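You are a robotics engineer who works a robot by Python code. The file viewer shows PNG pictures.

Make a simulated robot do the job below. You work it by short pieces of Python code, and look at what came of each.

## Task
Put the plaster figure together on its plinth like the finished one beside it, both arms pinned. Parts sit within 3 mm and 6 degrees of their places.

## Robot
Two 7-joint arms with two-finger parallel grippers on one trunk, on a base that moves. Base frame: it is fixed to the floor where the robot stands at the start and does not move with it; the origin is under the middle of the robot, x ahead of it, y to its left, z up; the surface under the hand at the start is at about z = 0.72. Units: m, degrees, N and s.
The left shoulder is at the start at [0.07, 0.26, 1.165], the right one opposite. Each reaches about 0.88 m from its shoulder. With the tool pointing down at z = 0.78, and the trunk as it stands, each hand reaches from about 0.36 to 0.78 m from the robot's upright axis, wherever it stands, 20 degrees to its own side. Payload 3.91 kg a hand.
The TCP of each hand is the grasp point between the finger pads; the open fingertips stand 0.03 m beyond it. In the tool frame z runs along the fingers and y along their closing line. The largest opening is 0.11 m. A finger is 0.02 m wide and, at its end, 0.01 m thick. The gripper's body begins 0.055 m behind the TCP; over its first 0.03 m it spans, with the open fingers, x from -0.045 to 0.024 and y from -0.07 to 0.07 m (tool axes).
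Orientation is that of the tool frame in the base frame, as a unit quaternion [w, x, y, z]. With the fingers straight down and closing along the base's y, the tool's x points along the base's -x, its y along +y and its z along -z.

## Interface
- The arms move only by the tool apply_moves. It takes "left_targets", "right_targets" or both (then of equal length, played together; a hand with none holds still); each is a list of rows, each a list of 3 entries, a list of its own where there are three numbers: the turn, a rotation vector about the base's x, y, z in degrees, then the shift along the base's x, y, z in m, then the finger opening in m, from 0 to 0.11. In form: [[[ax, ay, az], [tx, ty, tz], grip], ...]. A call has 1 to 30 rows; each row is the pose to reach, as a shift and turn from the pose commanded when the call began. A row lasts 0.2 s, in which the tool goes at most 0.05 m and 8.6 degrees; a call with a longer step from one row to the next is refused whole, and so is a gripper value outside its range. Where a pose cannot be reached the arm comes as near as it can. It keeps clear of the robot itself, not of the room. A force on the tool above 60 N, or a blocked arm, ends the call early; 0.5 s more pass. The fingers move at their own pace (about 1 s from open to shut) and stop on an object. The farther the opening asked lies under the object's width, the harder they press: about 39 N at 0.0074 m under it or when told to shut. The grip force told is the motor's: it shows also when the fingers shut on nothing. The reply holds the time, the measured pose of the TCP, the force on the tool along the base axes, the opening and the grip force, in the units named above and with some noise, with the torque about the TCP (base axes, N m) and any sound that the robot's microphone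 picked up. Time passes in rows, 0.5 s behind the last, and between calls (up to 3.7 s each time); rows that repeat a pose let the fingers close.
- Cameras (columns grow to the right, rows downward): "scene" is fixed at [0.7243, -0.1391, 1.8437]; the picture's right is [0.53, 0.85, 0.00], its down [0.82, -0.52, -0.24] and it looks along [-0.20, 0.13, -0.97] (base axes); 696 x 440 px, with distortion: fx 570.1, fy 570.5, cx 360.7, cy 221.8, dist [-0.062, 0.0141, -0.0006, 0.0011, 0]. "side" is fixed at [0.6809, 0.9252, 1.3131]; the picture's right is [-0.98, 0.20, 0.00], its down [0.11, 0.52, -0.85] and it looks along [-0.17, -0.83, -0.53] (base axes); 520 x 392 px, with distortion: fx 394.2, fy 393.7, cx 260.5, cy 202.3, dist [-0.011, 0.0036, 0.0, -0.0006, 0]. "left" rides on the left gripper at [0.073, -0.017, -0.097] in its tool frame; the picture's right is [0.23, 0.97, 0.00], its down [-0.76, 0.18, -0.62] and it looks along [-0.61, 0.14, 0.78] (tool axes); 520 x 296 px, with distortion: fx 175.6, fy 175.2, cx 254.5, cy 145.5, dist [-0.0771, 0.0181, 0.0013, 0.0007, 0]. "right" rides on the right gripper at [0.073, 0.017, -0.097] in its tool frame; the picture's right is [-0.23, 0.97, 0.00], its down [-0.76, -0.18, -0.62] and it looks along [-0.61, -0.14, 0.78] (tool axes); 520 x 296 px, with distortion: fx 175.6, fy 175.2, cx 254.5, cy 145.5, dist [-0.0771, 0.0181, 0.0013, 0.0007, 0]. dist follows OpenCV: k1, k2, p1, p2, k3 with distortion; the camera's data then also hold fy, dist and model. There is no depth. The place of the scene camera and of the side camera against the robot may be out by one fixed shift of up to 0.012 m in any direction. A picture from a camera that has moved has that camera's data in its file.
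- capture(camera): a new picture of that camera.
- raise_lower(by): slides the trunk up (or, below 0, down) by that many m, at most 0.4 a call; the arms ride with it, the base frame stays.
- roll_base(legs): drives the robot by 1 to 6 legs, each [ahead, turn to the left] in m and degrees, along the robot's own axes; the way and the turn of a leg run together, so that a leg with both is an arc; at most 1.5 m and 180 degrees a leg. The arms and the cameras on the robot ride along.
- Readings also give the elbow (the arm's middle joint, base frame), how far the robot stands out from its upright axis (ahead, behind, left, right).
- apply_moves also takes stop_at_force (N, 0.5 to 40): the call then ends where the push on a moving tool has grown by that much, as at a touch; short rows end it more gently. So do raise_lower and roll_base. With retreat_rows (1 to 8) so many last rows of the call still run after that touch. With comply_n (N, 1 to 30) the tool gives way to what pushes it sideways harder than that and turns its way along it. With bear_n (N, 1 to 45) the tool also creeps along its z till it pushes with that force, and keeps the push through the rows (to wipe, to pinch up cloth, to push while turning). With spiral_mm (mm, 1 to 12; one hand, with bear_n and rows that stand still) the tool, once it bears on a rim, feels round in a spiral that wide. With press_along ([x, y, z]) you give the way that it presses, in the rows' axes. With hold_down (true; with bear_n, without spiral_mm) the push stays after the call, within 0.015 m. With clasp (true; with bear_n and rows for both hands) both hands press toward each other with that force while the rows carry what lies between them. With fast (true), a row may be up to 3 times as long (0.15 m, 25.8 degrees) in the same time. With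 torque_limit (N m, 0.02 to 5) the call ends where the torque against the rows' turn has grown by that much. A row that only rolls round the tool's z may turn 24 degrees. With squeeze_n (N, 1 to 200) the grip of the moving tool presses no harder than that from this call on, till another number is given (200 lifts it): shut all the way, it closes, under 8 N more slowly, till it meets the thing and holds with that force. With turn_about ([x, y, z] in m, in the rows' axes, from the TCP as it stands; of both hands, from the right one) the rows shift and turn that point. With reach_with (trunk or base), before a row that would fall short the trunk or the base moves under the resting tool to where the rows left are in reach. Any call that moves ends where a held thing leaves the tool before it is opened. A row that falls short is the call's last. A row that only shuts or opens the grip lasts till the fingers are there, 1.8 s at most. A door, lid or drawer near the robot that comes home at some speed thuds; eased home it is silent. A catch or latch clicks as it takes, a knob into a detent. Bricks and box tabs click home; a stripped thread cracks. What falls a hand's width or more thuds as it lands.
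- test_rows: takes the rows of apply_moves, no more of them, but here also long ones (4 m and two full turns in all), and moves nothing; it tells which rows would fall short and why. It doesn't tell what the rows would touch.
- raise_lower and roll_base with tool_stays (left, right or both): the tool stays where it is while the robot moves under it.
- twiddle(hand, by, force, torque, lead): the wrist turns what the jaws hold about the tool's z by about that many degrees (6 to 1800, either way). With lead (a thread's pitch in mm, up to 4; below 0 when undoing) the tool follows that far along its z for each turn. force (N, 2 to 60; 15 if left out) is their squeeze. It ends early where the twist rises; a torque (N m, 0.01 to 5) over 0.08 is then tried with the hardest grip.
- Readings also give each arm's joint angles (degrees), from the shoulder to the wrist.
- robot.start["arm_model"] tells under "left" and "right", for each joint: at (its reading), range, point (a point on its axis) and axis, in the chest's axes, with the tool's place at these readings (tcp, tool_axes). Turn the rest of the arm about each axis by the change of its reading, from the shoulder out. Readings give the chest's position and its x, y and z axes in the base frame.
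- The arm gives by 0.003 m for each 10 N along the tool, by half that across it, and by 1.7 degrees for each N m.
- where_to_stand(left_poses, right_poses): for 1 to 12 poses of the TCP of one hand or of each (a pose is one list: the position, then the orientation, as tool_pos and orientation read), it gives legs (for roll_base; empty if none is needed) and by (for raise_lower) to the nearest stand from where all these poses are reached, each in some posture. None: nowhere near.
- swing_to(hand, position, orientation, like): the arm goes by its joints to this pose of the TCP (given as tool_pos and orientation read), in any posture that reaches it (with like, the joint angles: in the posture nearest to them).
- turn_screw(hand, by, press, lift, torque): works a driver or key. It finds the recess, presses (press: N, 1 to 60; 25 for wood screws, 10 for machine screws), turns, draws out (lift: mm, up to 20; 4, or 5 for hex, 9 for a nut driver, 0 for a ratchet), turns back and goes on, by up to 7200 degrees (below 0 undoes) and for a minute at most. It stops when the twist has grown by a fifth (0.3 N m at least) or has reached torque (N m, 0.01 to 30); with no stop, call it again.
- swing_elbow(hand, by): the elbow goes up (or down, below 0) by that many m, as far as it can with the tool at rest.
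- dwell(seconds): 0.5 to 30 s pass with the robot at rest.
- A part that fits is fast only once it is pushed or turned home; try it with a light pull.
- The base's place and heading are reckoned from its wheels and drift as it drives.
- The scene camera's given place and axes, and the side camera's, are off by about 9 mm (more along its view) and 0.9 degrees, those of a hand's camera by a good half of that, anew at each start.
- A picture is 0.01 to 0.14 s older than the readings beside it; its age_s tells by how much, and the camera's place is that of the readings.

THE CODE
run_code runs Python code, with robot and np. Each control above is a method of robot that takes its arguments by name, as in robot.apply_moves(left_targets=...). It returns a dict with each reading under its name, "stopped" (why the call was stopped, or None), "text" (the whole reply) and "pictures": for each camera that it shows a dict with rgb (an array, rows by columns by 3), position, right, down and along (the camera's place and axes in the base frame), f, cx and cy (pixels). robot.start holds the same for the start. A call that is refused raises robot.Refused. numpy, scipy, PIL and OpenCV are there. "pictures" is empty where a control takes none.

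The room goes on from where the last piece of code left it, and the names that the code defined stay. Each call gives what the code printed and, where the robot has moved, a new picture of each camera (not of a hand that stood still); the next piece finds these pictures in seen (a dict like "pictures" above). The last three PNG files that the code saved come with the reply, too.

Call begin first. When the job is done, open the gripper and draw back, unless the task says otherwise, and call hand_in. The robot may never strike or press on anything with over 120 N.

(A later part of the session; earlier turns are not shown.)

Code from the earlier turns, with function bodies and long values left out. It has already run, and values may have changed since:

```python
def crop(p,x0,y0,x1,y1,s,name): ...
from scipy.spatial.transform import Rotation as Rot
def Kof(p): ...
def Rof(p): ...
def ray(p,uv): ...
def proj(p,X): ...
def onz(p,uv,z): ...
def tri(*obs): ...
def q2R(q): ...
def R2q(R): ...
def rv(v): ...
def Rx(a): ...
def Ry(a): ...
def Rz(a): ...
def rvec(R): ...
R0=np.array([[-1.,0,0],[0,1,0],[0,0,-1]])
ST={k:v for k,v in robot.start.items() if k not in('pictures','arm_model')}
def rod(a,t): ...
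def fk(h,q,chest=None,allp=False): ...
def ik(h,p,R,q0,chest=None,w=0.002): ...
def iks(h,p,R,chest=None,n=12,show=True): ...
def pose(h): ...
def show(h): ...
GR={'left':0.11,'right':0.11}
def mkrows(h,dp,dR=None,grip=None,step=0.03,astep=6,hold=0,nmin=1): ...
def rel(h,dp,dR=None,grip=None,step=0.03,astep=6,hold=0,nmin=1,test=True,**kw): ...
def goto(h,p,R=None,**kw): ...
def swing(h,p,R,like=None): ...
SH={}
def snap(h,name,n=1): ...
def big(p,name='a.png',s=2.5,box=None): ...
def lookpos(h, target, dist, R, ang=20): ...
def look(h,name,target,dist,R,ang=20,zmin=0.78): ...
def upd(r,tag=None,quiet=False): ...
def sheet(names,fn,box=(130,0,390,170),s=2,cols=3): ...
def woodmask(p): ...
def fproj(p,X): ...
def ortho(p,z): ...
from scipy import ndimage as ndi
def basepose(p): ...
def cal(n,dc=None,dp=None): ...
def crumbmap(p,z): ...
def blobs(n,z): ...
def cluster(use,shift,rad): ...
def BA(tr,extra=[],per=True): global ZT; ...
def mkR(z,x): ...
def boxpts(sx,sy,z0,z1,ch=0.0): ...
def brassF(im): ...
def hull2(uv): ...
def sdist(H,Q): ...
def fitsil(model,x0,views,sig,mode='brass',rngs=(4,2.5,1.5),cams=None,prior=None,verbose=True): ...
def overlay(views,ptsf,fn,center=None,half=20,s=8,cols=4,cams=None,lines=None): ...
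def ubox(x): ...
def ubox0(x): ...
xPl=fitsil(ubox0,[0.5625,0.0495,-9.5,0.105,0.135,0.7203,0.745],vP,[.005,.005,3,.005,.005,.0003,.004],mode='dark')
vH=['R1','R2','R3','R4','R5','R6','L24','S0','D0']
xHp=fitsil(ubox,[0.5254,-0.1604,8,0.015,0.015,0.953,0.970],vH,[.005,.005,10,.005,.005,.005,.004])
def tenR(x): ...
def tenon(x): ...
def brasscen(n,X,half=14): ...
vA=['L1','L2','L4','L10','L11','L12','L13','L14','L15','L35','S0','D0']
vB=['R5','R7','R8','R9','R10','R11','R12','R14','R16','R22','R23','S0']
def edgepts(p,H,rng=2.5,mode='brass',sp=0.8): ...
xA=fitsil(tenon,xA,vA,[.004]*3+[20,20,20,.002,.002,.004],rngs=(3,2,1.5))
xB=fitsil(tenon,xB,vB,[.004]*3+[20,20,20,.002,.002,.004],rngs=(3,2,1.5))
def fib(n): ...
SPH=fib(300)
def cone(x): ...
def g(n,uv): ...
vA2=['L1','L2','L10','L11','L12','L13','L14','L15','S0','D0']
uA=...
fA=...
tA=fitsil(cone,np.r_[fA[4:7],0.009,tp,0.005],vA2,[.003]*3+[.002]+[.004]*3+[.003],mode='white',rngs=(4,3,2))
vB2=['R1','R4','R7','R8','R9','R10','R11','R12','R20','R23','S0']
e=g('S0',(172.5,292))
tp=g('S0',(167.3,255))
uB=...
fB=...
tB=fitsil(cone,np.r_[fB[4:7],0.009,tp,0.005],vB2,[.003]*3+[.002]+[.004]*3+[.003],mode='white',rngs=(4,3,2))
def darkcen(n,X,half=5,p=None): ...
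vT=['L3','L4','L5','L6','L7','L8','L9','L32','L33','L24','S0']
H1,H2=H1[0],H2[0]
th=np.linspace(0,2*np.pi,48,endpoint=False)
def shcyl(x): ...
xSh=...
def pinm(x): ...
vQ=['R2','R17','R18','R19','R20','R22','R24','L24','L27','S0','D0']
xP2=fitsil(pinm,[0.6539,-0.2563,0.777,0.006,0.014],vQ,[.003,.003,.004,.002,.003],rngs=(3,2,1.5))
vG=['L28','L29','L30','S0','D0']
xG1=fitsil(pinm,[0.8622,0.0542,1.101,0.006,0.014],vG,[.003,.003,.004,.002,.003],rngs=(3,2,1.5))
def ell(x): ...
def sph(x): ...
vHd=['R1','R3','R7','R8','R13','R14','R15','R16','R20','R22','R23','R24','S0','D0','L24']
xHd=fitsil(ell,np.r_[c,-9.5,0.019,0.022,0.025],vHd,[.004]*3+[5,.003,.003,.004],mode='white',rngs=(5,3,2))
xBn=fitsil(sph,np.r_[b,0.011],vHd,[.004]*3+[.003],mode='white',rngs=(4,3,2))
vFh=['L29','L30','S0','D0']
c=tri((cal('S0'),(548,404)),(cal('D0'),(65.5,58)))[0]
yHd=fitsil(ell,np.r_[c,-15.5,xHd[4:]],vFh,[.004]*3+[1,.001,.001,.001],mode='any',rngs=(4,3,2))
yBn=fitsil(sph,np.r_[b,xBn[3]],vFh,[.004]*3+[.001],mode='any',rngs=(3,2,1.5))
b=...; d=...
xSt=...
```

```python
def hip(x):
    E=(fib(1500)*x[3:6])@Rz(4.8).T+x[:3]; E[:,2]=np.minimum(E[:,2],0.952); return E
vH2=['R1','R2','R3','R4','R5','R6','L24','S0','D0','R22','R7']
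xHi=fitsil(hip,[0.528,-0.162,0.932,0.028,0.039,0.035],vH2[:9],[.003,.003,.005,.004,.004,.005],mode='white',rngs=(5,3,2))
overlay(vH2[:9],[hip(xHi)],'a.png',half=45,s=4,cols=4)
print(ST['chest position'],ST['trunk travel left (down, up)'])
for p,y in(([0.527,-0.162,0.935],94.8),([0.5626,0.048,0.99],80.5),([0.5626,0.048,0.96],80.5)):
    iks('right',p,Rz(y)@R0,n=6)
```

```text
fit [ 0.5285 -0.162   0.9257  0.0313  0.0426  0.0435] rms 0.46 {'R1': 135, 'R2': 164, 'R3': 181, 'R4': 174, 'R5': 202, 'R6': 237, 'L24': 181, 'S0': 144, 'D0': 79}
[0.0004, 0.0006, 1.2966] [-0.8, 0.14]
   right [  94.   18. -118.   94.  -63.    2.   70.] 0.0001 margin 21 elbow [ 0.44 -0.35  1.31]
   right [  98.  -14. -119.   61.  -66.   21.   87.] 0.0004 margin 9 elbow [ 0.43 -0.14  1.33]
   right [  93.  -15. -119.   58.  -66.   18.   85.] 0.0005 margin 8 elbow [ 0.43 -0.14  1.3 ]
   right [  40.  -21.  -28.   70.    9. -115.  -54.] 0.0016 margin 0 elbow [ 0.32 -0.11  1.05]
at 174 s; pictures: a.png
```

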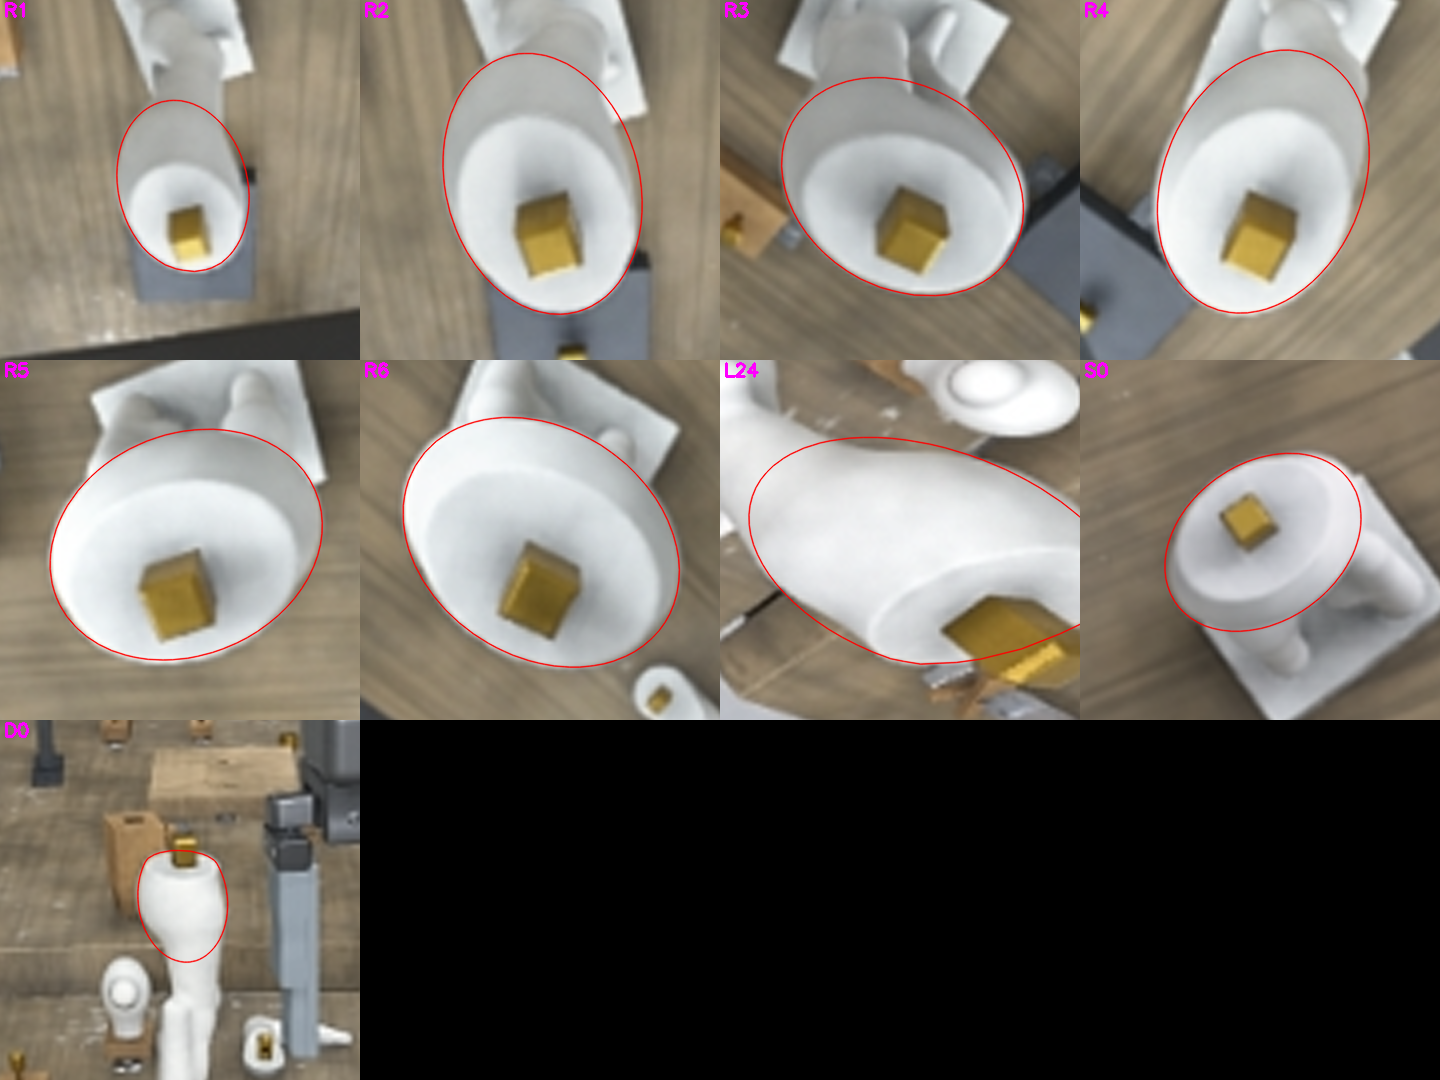

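```python
def meas(n=4,sec=0.5):
    A=[upd(robot.dwell(seconds=sec),quiet=True) for i in range(n)]
    for h in GR:
        ST[h+'_tool_pos']=np.mean([a[h+'_tool_pos'] for a in A],0)
        ST[h+'_orientation']=R2q(Rot.from_matrix([q2R(a[h+'_orientation']) for a in A]).mean().as_matrix())
        ST[h+'_wrist_force']=np.round(np.mean([a[h+'_wrist_force'] for a in A],0),2)
        ST[h+'_ft_torque']=np.round(np.mean([a[h+'_ft_torque'] for a in A],0),3)
    return A
def err(h,p,R):
    p0,Rc=pose(h); return np.round((np.array(p)-p0)*1000,2),np.round(rvec(R@Rc.T),2)
def settle(h,p,R,it=2,n=5,tol=0.35,atol=0.15,**kw):
    meas(n)
    for i in range(it):
        e,a=err(h,p,R)
        if np.abs(e).max()<tol and np.abs(a).max()<atol: break
        goto(h,p,R,hold=1,test=False,**kw); meas(n)
    print(h,'settled err',*err(h,p,R),'F',ST[h+'_wrist_force'],'T',ST[h+'_ft_torque'])
Rl=Rz(94.8)@R0; pl=np.array([0.5285,-0.162,0.928])
goto('right',[0.50,-0.32,1.06],Rl)
goto('right',pl+[0,0,0.10],Rl)
A=meas(8); print(A[0]['text'])
print(np.std([a['right_tool_pos'] for a in A],0),np.std([a['right_wrist_force'] for a in A],0),np.std([a['right_ft_torque'] for a in A],0))
print(err('right',pl+[0,0,0.1],Rl))
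settle('right',pl+[0,0,0.1],Rl)
```

```text
time: 179.9
left_tool_pos: [0.5791, 0.38, 0.9696]
left_orientation: [0.002, 0.865, 0.502, 0.001]
left_wrist_force: [-0.3, 0.3, -0.5]
left_mean force: [-0.17, 0.16, -0.07]
left_ft_torque: [-0.01, -0.01, -0.02]
left_opening: 0.1099
left_grasp_force: 0.1
left_joint angles: [100.6, 38.0, -125.6, 81.6, -62.0, 12.2, 14.5]
left_elbow: [0.3827, 0.472, 1.3344]
right_tool_pos: [0.5267, -0.1614, 1.0273]
right_orientation: [0.0, 0.736, -0.677, -0.001]
right_wrist_force: [0.2, -0.2, 1.1]
right_mean force: [-0.11, 0.11, 0.03]
right_ft_torque: [0.01, 0.01, -0.01]
right_opening: 0.11
right_grasp_force: 0.1
right_joint angles: [103.9, 20.0, -114.0, 99.5, -68.9, 9.8, 73.6]
right_elbow: [0.4283, -0.3634, 1.3704]
trunk travel left (down, up): [-0.806, 0.134]
robot x, y, heading: [0.0014, -0.0001, 0.0]
stands out: [0.646, 0.284, 0.557, 0.435]
chest position: [0.0001, 0.0008, 1.2941]
chest axes: [[1.0, 0.0, -0.0002], [0.0, 1.0, -0.0001], [0.0002, 0.0001, 1.0]]
[0. 0. 0.] [0.2315 0.3841 0.5915] [0.0171 0.019  0.0117]
(array([ 1.77, -0.53,  0.61]), array([-0.08, -0.08,  0.02]))
right settled err [ 0.2  -0.34 -0.7 ] [-0.08 -0.08  0.02] F [-0.22 -0.1   0.18] T [-0.    -0.014  0.   ]
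at 192 s; pictures: scene, right, side
```

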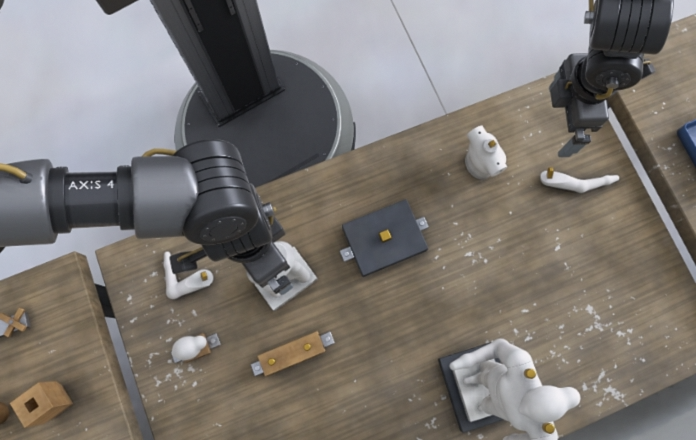

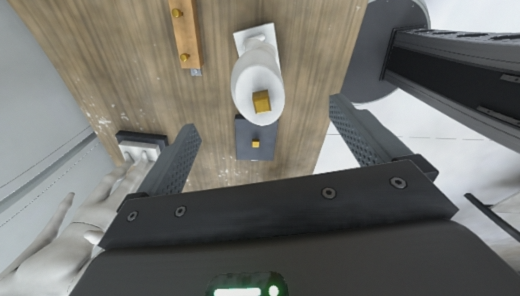

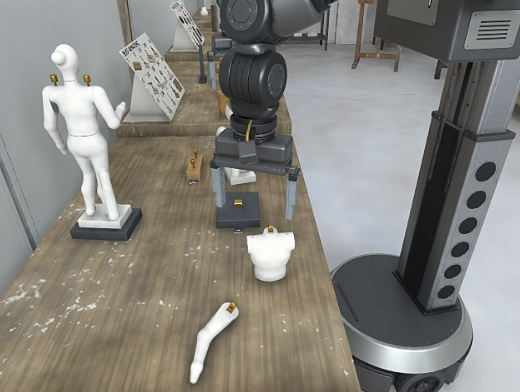

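```python
def pegpos(p):
    q=cal(p); q0=dict(q)
    return q
res=[];cmd=np.zeros(3)
base=None
for d in ([0,0,0],[0.001,0,0],[-0.001,0,0],[0,0.001,0],[0,-0.001,0],[0.02,0.02,0.02],[-0.02,-0.02,-0.02],[0.0003,0,0],[0.0003,0,0],[-0.0006,0,0]):
    rel('right',d,test=False); cmd+=d
    p=snap('right','tmp',2); q=cal('tmp')
    if base is None: base=q; t0_=pose('right')[0]; c0_=p['position']
    qq=dict(base); qq['rgb']=p['rgb']; qq['position']=base['position']+cmd
    f=lambda x: ubox(xHp)+[x[0],x[1],0]
    x=fitsil(f,[0,0],['tmp'],[.003,.003],cams={'tmp':qq},rngs=(2.5,1.5),verbose=False)
    print('cmd',cmd*1000,'read',np.round((pose('right')[0]-t0_-cmd)*1000,1),'cam',np.round((p['position']-c0_-cmd)*1000,1),'img',np.round(-x*1000,2),ST['chest position'])
del SH['tmp']
```

```text
EXTRA {'left_mean force': [0.14, 0.16, 0.57], 'right_mean force': [-0.41, 0.37, 0.71]}
cmd [0. 0. 0.] read [0. 0. 0.] cam [0. 0. 0.] img [ 0.04 -0.52] [0.0001, 0.0008, 1.2941]
cmd [1. 0. 0.] read [ 0.  -1.4 -0.6] cam [ 0.2 -0.2  0.4] img [ 0.22 -1.08] [0.0001, 0.0008, 1.2941]
cmd [0. 0. 0.] read [ 0.5 -0.3 -2.1] cam [0.4 0.8 0.1] img [ 0.27 -0.3 ] [0.0001, 0.0008, 1.2941]
cmd [0. 1. 0.] read [-0.1 -0.3 -1.3] cam [-0.2  0.9  0.6] img [-0.37 -0.68] [0.0001, 0.0008, 1.2941]
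cmd [0. 0. 0.] read [ 0.3 -0.4 -0.7] cam [-0.2  1.  -0.3] img [-0.11 -0.61] [0.0001, 0.0008, 1.2941]
cmd [20. 20. 20.] read [-1.  -0.3 -1.9] cam [-0.4  0.2 -0.6] img [-0.52  0.06] [0.0002, 0.0012, 1.2941]
cmd [0. 0. 0.] read [ 0.  -2.4 -1.1] cam [ 1.2 -2.   0.5] img [-0.27 -1.44] [-0.0003, -0.001, 1.2947]
cmd [0.3 0.  0. ] read [ 0.1 -0.3 -0.3] cam [-0.   0.6  0.4] img [-0.29 -0.08] [0.0001, 0.0002, 1.2943]
cmd [0.6 0.  0. ] read [-0.1 -1.5 -1.6] cam [-1.   0.2 -0.5] img [-0.69 -1.18] [-0.0001, -0.0004, 1.2955]
cmd [0. 0. 0.] read [ 0.6 -1.  -1.6] cam [-0.3  0.7 -0.5] img [-0.02 -0.62] [-0.0, 0.0001, 1.2955]
at 197 s; pictures: scene, side
```

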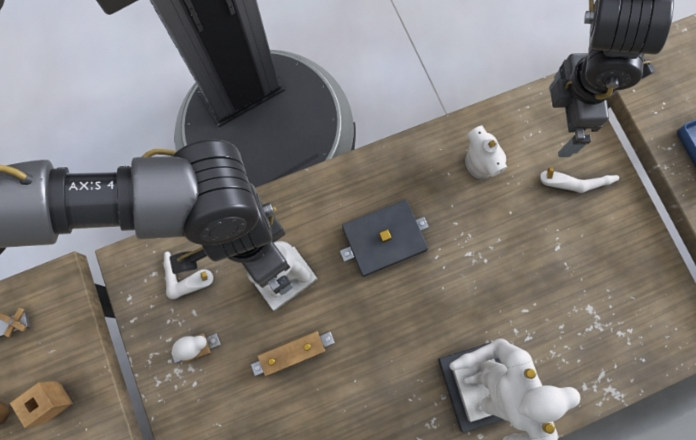

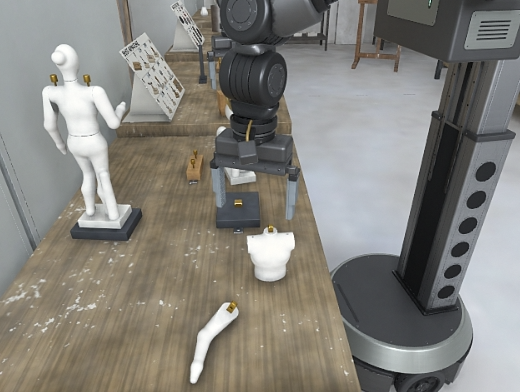

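```python
EST={h:pose(h) for h in GR}
def blend(h,gain):
    p,R=pose(h); pe,Re=EST[h]
    if np.linalg.norm(p-pe)>0.004 or np.linalg.norm(rvec(R@Re.T))>1.2: EST[h]=(p,R)
    else: EST[h]=(pe+gain*(p-pe),rv(gain*rvec(R@Re.T))@Re)
def rel(h,dp,dR=None,grip=None,step=0.03,astep=6,hold=0,nmin=1,test=True,**kw):
    rows=mkrows(h,dp,dR,grip,step,astep,hold,nmin)
    assert len(rows)<=30,len(rows)
    if test:
        t=robot.test_rows(**{h+'_targets':rows})
        if 'short' in t['text']: raise RuntimeError(t['text'])
    if grip is not None: GR[h]=grip
    r=upd(robot.apply_moves(**{h+'_targets':rows},**kw))
    if r.get('stopped') or any(k in kw for k in('bear_n','comply_n','turn_about','reach_with')): EST[h]=pose(h)
    else:
        EST[h]=(EST[h][0]+np.array(rows[-1][1]),rv(rows[-1][0])@EST[h][1]); blend(h,0.35)
    for o in GR:
        if o!=h: blend(o,0.2)
    return r
def goto(h,p,R=None,**kw):
    p0,Rc=EST[h]
    return rel(h,np.array(p,float)-p0,None if R is None else R@Rc.T,**kw)
def swing(h,p,R,like=None):
    kw={} if like is None else {'like':[float(x) for x in like]}
    r=upd(robot.swing_to(hand=h,position=[float(x) for x in p],orientation=R2q(R),**kw)); EST[h]=(np.array(p,float),R); blend(h,0.35); return r
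def upd(r,tag=None,quiet=False):
    for k,v in r.items():
        if k not in('pictures','text'): ST[k]=v
    ST['text']=r.get('text')
    if r.get('stopped'): print('STOPPED:',r['stopped'])
    extra={k:v for k,v in r.items() if k not in robot.start and k!='pictures' and 'joints allow' not in k and 'mean force' not in k}
    if extra and not quiet: print('EXTRA',extra)
    return r
def force(sec=2.0):
    r=upd(robot.dwell(seconds=sec)); return {h:np.array(r[h+'_mean force']) for h in GR}
def trunk(by,**kw):
    r=upd(robot.raise_lower(by=float(by),**kw))
    for h in GR: EST[h]=pose(h)
    return r
goto('right',pl+[0,0,0.06],Rl); goto('right',pl+[0,0,0.03],Rl,step=0.015)
goto('right',pl,Rl,step=0.01,stop_at_force=6); show('right')
goto('right',pl,Rl,grip=0.075,hold=3); show('right'); snap('right','R25',2)
rel('right',[0,0,0],grip=0.0,hold=6,squeeze_n=35); show('right'); print(force()); snap('right','R26',2)
sheet(['R25','R26'],'a.png',box=(100,0,420,200),s=2.5,cols=2)
```

```text
right p [ 0.5287 -0.1613  0.9287] z [-0.004 -0.002 -1.   ] y [-0.996 -0.085  0.004] F [0.3, 0.9, -0.3] T [0.0, -0.03, 0.01] open 0.11 gf 0.0 q [92.9, 18.2, -117.6, 92.8, -63.2, 1.6, 69.4]
right p [ 0.5288 -0.1612  0.9285] z [-0.004 -0.002 -1.   ] y [-0.996 -0.085  0.004] F [0.5, -0.3, 0.1] T [0.04, -0.01, 0.0] open 0.0749 gf 0.0 q [92.9, 18.2, -117.7, 92.7, -63.1, 1.6, 69.3]
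right p [ 0.5288 -0.1612  0.9286] z [-0.001  0.001 -1.   ] y [-0.996 -0.085  0.001] F [1.2, 0.1, 0.9] T [0.02, 0.12, 0.01] open 0.0591 gf 33.0 q [92.9, 18.2, -117.6, 93.0, -63.1, 1.4, 69.4]
{'left': array([ 0.13, -0.03,  0.02]), 'right': array([ 1.33, -0.19,  0.7 ])}
at 206 s; pictures: scene, right, side, a.png
```

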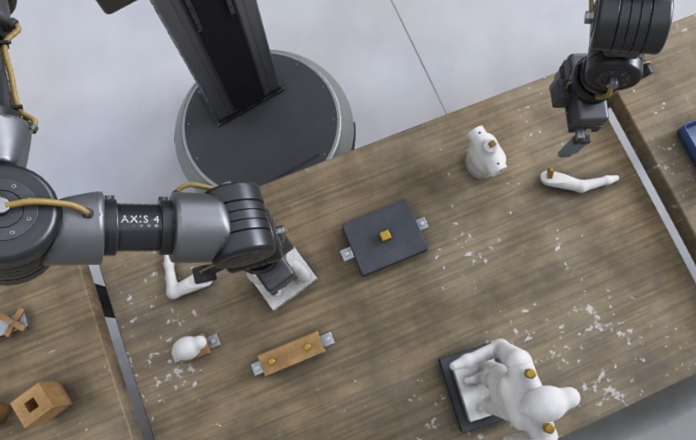

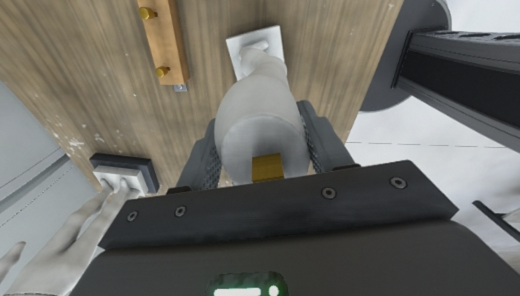

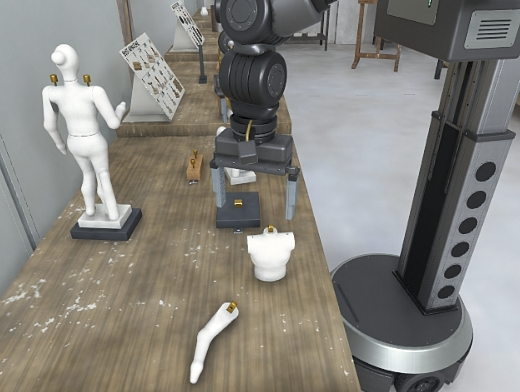

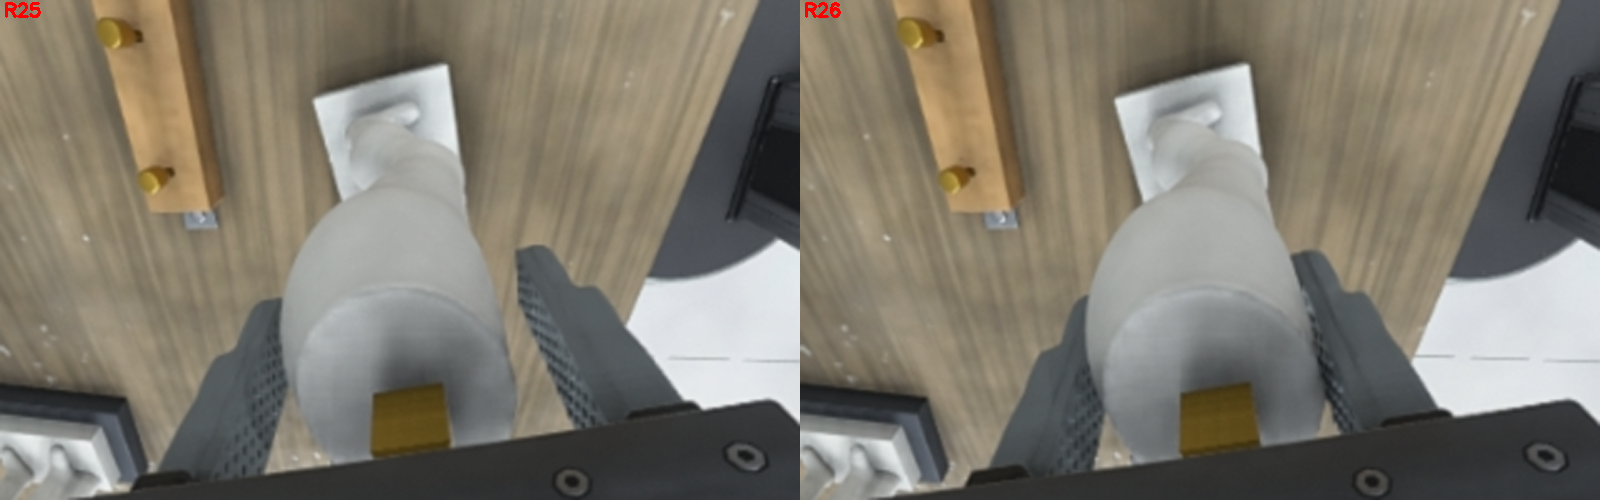

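```python
rel('right',[0,0,0.012],step=0.004); show('right')
rel('right',[0,0,0.05],step=0.012); show('right'); print(force())
goto('left',[0.44,0.42,1.0],Rz(-120)@R0)
snap('right','R27',2); snap('side','D1',3); snap('scene','S1',3)
def slabp(x): return boxpts(0.0776,0.104,0,0.0205,0.0001)@(Rz(x[3])@Ry(x[4])@Rx(x[5])).T+x[:3]
pe=EST['right'][0]
x=fitsil(slabp,[0.5275,-0.162,0.7203+pe[2]-0.928,4.8,0,0],['R27','D1','S1'],[.003,.003,.002,2,1,1],mode='white',rngs=(3,2,1.5))
overlay(['R27','D1','S1'],[slabp(x)],'a.png',half=40,s=6,cols=3); print(pe)
```

```text
right p [ 0.5264 -0.1627  0.9409] z [-0.001 -0.001 -1.   ] y [-0.996 -0.085  0.001] F [-0.2, -1.5, -7.9] T [-0.05, 0.01, 0.03] open 0.0591 gf 32.8 q [93.5, 18.6, -116.9, 94.0, -64.0, 1.5, 70.0]
right p [ 0.5278 -0.1634  0.9901] z [-0.001 -0.001 -1.   ] y [-0.996 -0.085  0.001] F [-0.3, -0.6, -7.5] T [-0.03, -0.01, 0.0] open 0.0591 gf 32.8 q [98.4, 19.8, -114.0, 97.4, -68.0, 5.1, 72.0]
{'left': array([-0.04,  0.01, -0.33]), 'right': array([-0.07, -0.17, -7.68])}
fit [ 0.5269 -0.1623  0.7838  5.4362 -1.0661 -1.0797] rms 0.2 {'R27': 203, 'D1': 101, 'S1': 203}
[ 0.528  -0.1623  0.9905]
at 213 s; pictures: scene, right, left, side, a.png
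```

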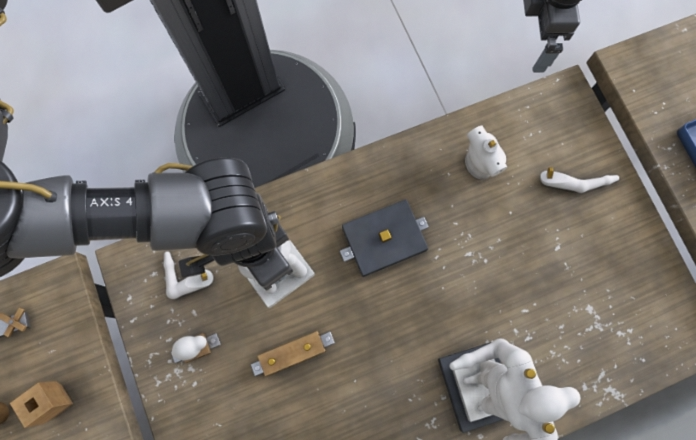

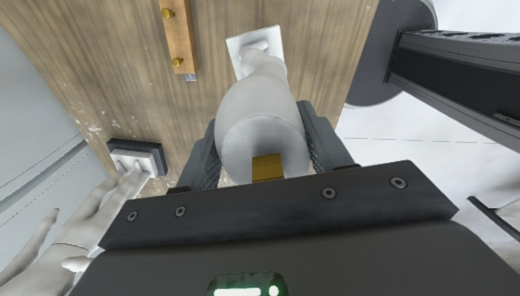

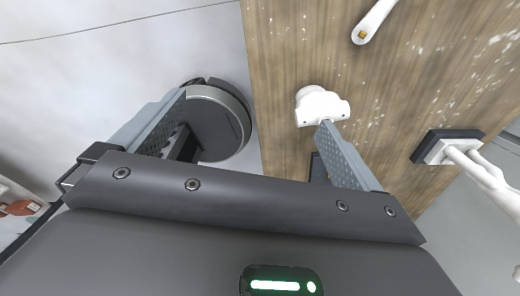

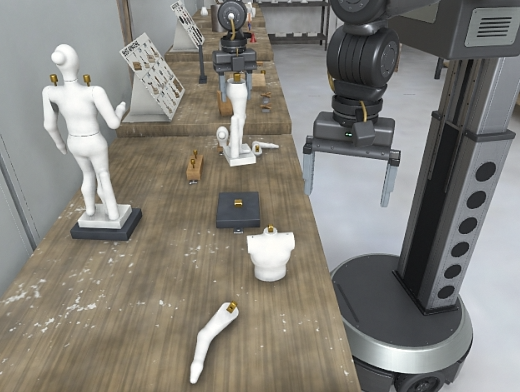

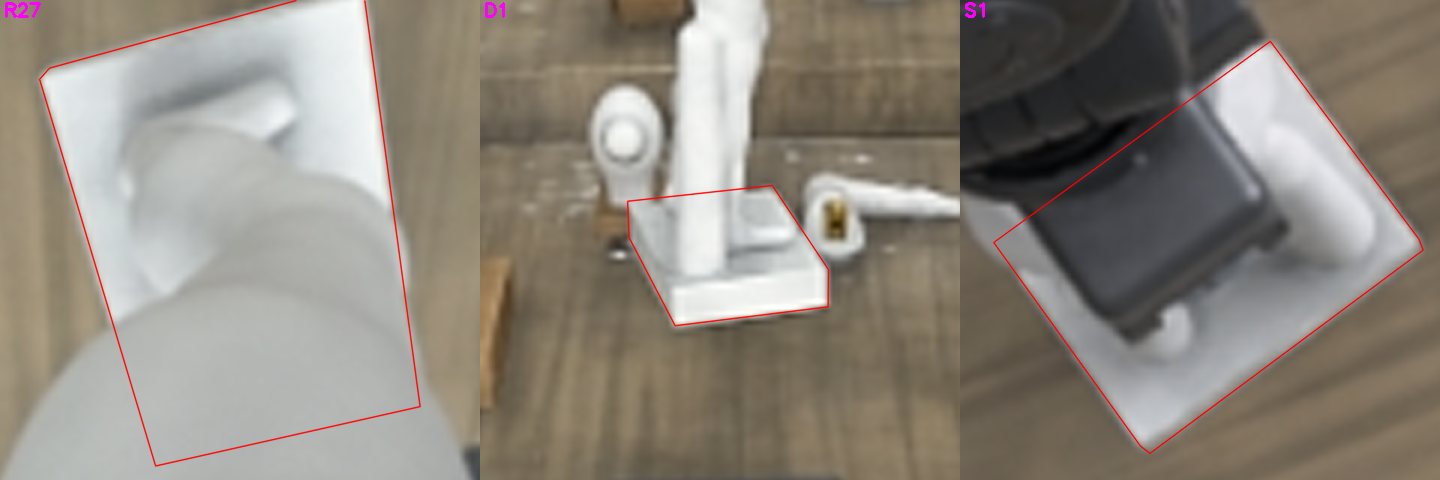

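```python
PLC=np.array([0.5626,0.0481]); PYAW=-9.5
Rl2=Rz(90+PYAW-0.2)@R0
goto('right',[PLC[0]+0.001,PLC[1],0.990],Rl2,step=0.015,astep=3); show('right')
goto('right',[PLC[0]+0.001,PLC[1],0.972],Rl2,step=0.008,hold=2); show('right')
def slabmeas(tag):
    snap('right','R'+tag,2); snap('side','D'+tag,3); snap('scene','S'+tag,3)
    pe=EST['right'][0]; v=['R'+tag,'D'+tag,'S'+tag]
    x=fitsil(slabp,[PLC[0],PLC[1],0.7208+pe[2]-0.928,PYAW,0,0],v,[.003,.003,.001,2,.1,.1],mode='white',rngs=(3,2,1.5))
    for n in v:
        a=fitsil(slabp,x,[n],[.003,.003,.00001,2,.01,.01],mode='white',rngs=(2,1.5),verbose=False)
        b=fitsil(ubox0,xPl,[n],[.003,.003,2,1e-5,1e-5,1e-5,1e-5],mode='dark',rngs=(2,1.5),verbose=False)
        print(n,'slab',a[[0,1,3]],'plinth',b[:3],'diff',np.round((a[:2]-b[:2])*1000,1),round(a[3]-b[2],1))
    overlay(v,[slabp(x),ubox0(xPl)],'a.png',half=56,s=4,cols=3); return x
x=slabmeas('28')
```

```text
right p [0.5627 0.0484 0.9896] z [ 0.004 -0.002 -1.   ] y [-0.986  0.168 -0.004] F [0.2, -0.1, -7.9] T [-0.05, -0.06, -0.01] open 0.0591 gf 33.0 q [93.6, -13.7, -112.2, 57.5, -72.1, 14.9, 82.4]
right p [0.5629 0.0481 0.9708] z [ 0.004 -0.002 -1.   ] y [-0.986  0.168 -0.004] F [0.7, 0.7, -8.4] T [-0.02, 0.0, -0.01] open 0.0591 gf 32.8 q [91.6, -14.1, -113.2, 56.0, -70.9, 14.0, 81.8]
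fit [ 0.5626  0.0473  0.7644 -9.6562 -0.0208 -1.473 ] rms 0.22 {'R28': 194, 'D28': 128, 'S28': 181}
R28 slab [ 0.5623  0.0464 -9.2987] plinth [ 0.5631  0.047  -9.645 ] diff [-0.8 -0.6] 0.3
D28 slab [  0.5627   0.0479 -10.2572] plinth [ 0.5629  0.0481 -9.9489] diff [-0.2 -0.2] -0.3
S28 slab [ 0.5626  0.048  -9.6498] plinth [ 0.5621  0.0482 -9.5019] diff [ 0.6 -0.2] -0.1
at 218 s; pictures: scene, right, side, a.png
```

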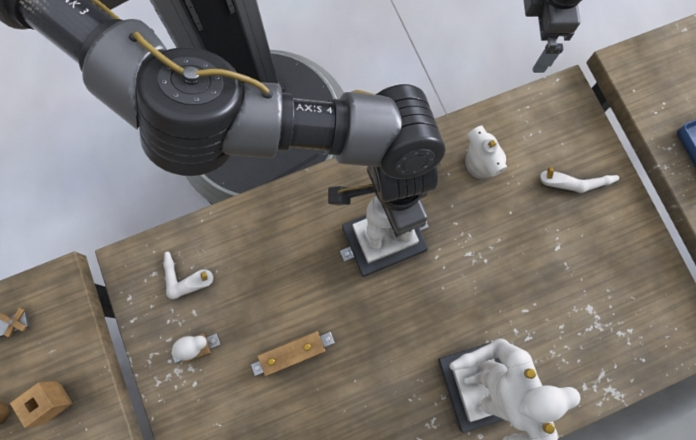

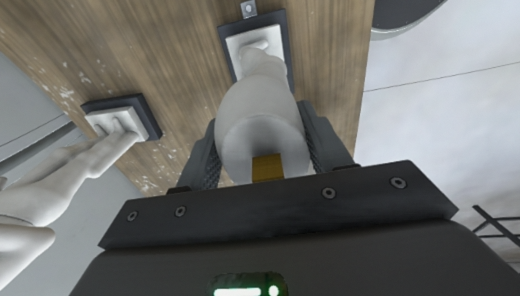

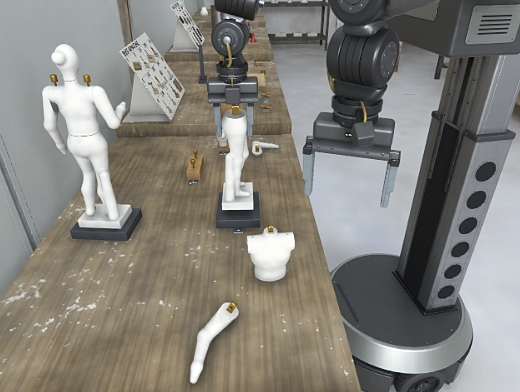

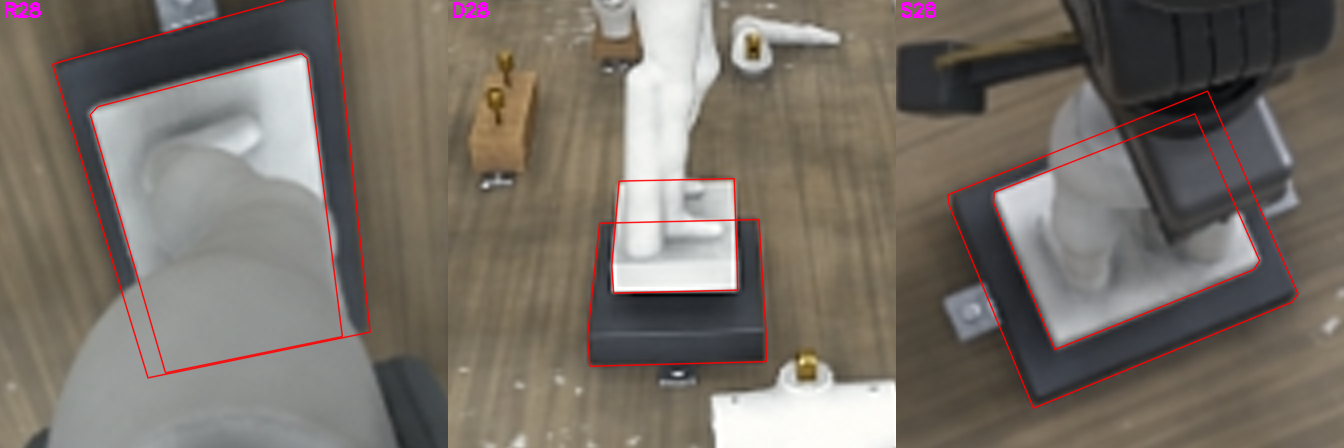

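```python
rel('right',[0,0.0004,-0.004],test=False)
r=rel('right',[0,0,-0.019],step=0.001,stop_at_force=5); show('right'); print(force()); show('right')
```

```text
STOPPED: stopped in row 18 (right hand): the force on the tool changed by as much as was asked; the commanded pose now lies on the row's line, as far along as the tool got
EXTRA {'stopped in row 18 (right hand)': "the force on the tool changed by as much as was asked; the commanded pose now lies on the row's line, as far along as the tool got"}
right p [0.5642 0.0487 0.9534] z [ 0.007 -0.002 -1.   ] y [-0.986  0.168 -0.007] F [0.0, 0.3, -7.8] T [0.01, -0.01, 0.02] open 0.0591 gf 33.3 q [89.7, -14.7, -114.1, 54.3, -69.8, 13.1, 81.0]
{'left': array([ 0.04,  0.03, -0.02]), 'right': array([ 0.28, -0.04, -7.38])}
right p [0.5644 0.0486 0.9533] z [ 0.006 -0.    -1.   ] y [-0.986  0.165 -0.006] F [0.6, 0.4, -6.8] T [-0.04, -0.04, 0.0] open 0.0591 gf 33.0 q [89.7, -14.7, -114.1, 54.2, -69.8, 13.2, 81.0]
at 225 s; pictures: scene, right, side
```

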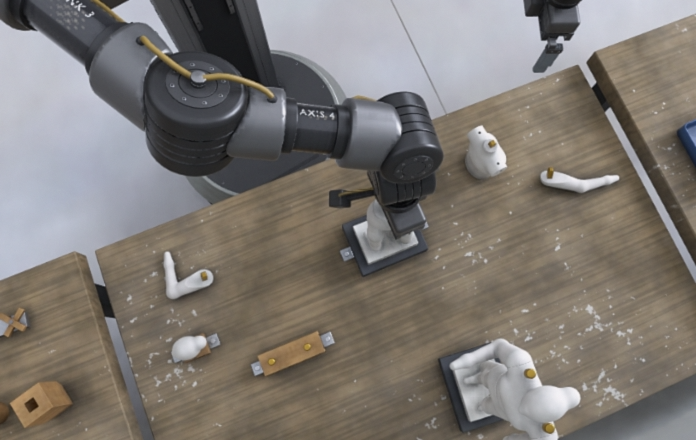

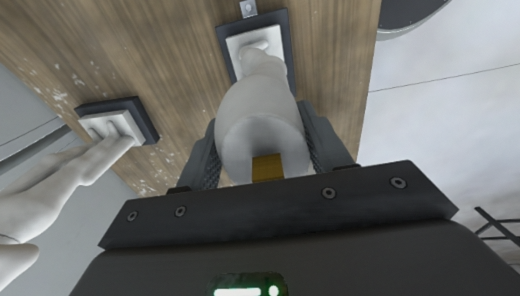

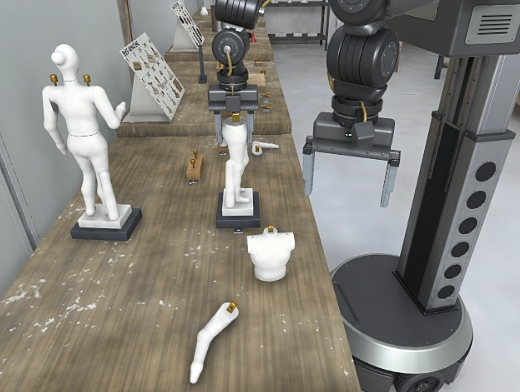

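```python
for i in range(6):
    rel('right',[0,0,-0.0007],test=False); F=force(1.0)['right']; print(F,pose('right')[0])
    if F[2]>-0.5: break
rel('right',[0,0,0],grip=0.07,hold=3,test=False); rel('right',[0,0,0],grip=0.11,hold=2,test=False); show('right')
rel('right',[0,0,0.05],step=0.015); snap('right','R29',2)
rel('right',[0,0,0.04],step=0.015); snap('right','R30',2)
goto('right',[0.55,-0.03,1.08],Rz(110)@R0); snap('right','R31',2)
goto('right',[0.48,-0.25,1.05],Rz(135)@R0)
snap('side','D2',3); snap('scene','S2',3)
v=['R29','R30','R31','D2','S2']
x=fitsil(slabp,[PLC[0],PLC[1],0.7445,PYAW,0,0],v,[.003,.003,.002,2,.1,.1],mode='white',rngs=(3,2,1.5))
xHp2=fitsil(ubox,[PLC[0],PLC[1],PYAW,xHp[3],xHp[4],0.976,0.995],v,[.003,.003,3,.0003,.0003,.002,.002],rngs=(3,2,1.5))
xHp=fitsil(ubox,xHp,vH,[.003,.003,3,.0003,.0003,.002,.002],rngs=(3,2,1.5))
overlay(v,[slabp(x),ubox0(xPl)],'a.png',half=56,s=4,cols=3);overlay(v,[ubox(xHp2)],'b.png',half=20,s=8,cols=5)
```

```text
[ 0.28  0.05 -7.78] [0.5644 0.0485 0.9533]
[ 0.67 -0.56 -4.5 ] [0.5645 0.0484 0.9533]
[ 1.47 -1.11 -2.16] [0.5636 0.0483 0.9545]
[ 1.31 -1.86  0.22] [0.5645 0.0492 0.9538]
right p [0.5652 0.0476 0.9545] z [ 0.001 -0.002 -1.   ] y [-0.985  0.173 -0.002] F [-0.1, 0.8, 0.6] T [-0.01, 0.03, 0.01] open 0.1101 gf 0.0 q [89.5, -14.8, -114.2, 53.4, -70.0, 13.5, 80.8]
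fit [ 0.5636  0.0486  0.7465 -9.5503  0.0029 -0.71  ] rms 0.21 {'R29': 176, 'R30': 162, 'R31': 118, 'D2': 129, 'S2': 179}
fit [ 0.5625  0.0481 -9.085   0.0156  0.0152  0.977   0.9955] rms 0.16 {'R29': 115, 'R30': 82, 'R31': 60, 'D2': 26, 'S2': 18}
fit [ 0.5265 -0.1626  5.0533  0.0158  0.0154  0.9522  0.9704] rms 0.26 {'R1': 49, 'R2': 61, 'R3': 59, 'R4': 64, 'R5': 43, 'R6': 56, 'L24': 85, 'S0': 32, 'D0': 28}
at 240 s; pictures: scene, right, side, a.png, b.png
```

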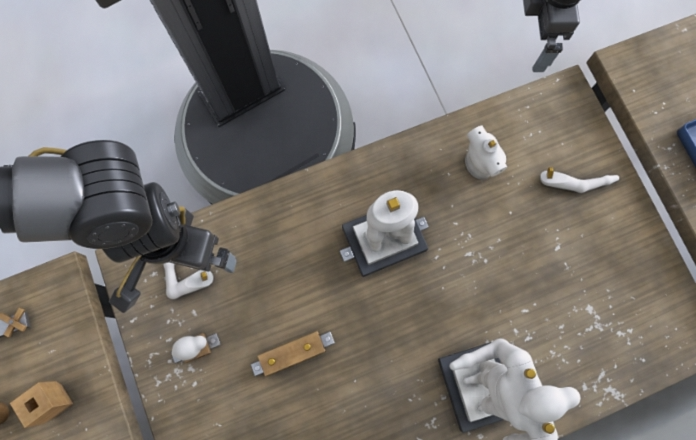

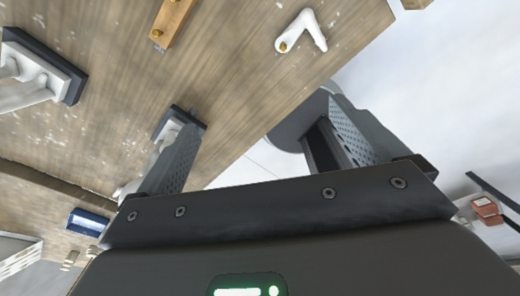

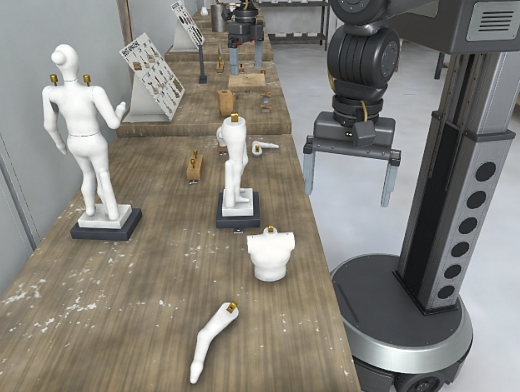

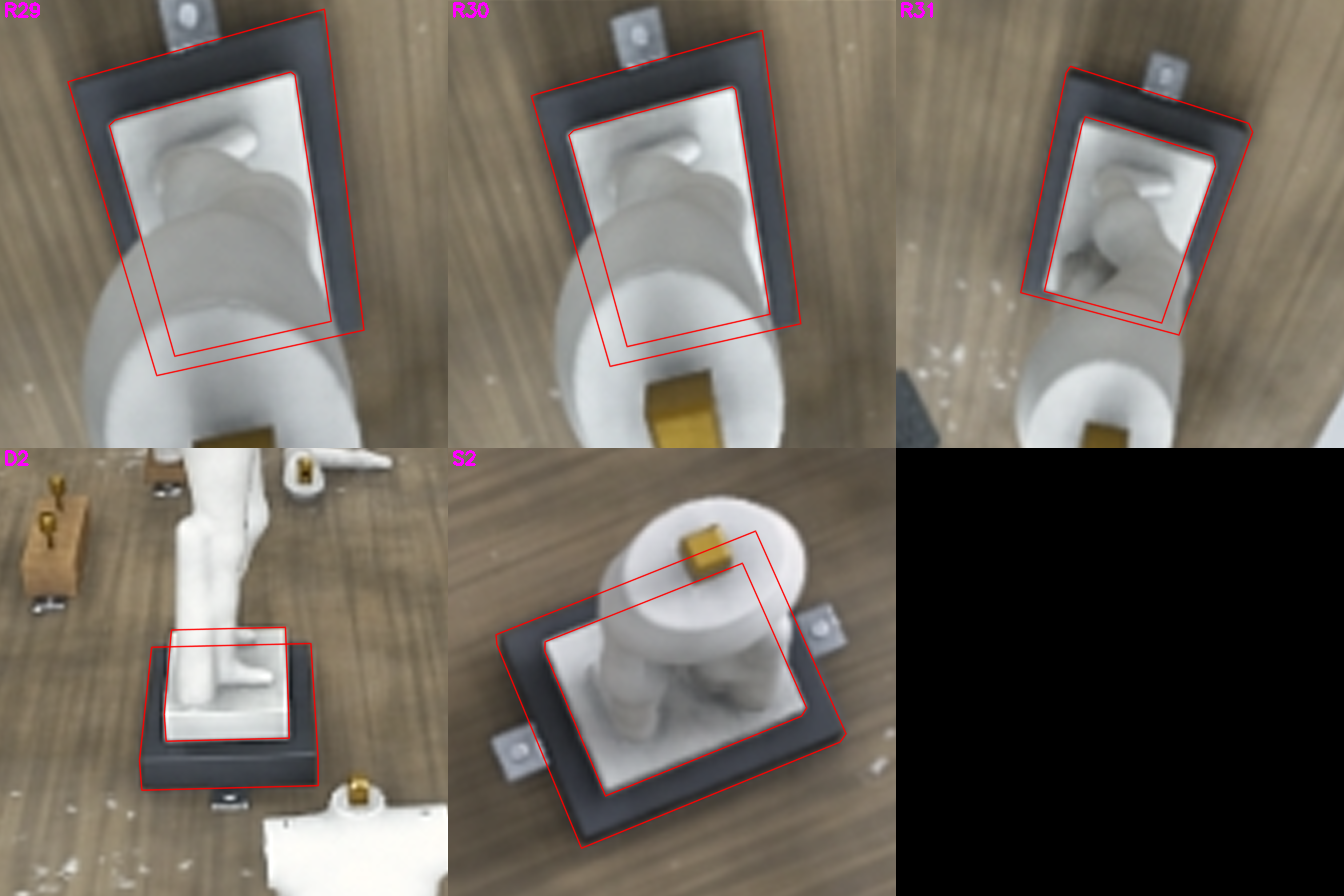

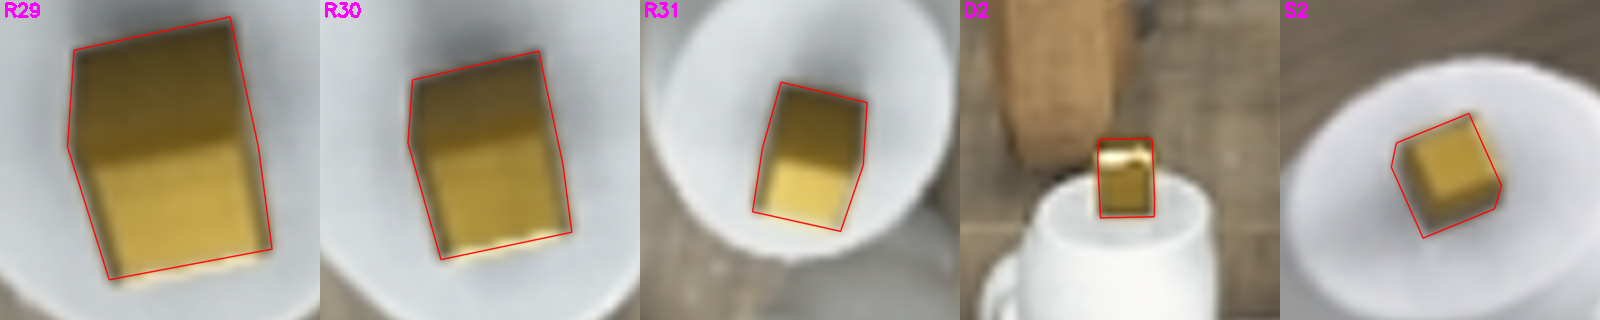

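```python
TC=np.array([0.5335,0.2977,0.8047]); TYAW=-4.5
goto('left',[0.50,0.33,0.98],Rz(-195)@R0)
Rt=Rz(-270+TYAW)@R0
goto('left',TC+[0,0,0.11],Rt); show('left')
goto('left',TC+[0,0,0.075],Rt,step=0.015,hold=1); snap('left','L40',2)
overlay(['L40'],[shcyl(xSh),np.array([H1,H2])],'a.png',half=80,s=4,cols=1)
goto('left',TC+[0,0,0.004],Rt,step=0.006,stop_at_force=4); show('left'); snap('left','L41',2)
big('L41','b.png',3,(100,0,420,200))
```

```text
left p [0.5353 0.299  0.9144] z [-0.003 -0.003 -1.   ] y [-0.997  0.081  0.003] F [0.8, 0.4, -0.1] T [0.01, 0.02, -0.03] open 0.1099 gf 0.0 q [92.9, 32.5, -126.1, 91.2, -55.4, 1.9, -126.1]
left p [0.5336 0.2979 0.8094] z [-0.004 -0.001 -1.   ] y [-0.997  0.078  0.004] F [-0.5, 0.0, -0.2] T [0.0, -0.02, -0.01] open 0.1099 gf 0.0 q [77.7, 29.0, -122.5, 76.5, -50.3, -2.0, -134.4]
at 251 s; pictures: scene, left, side, a.png, b.png
```

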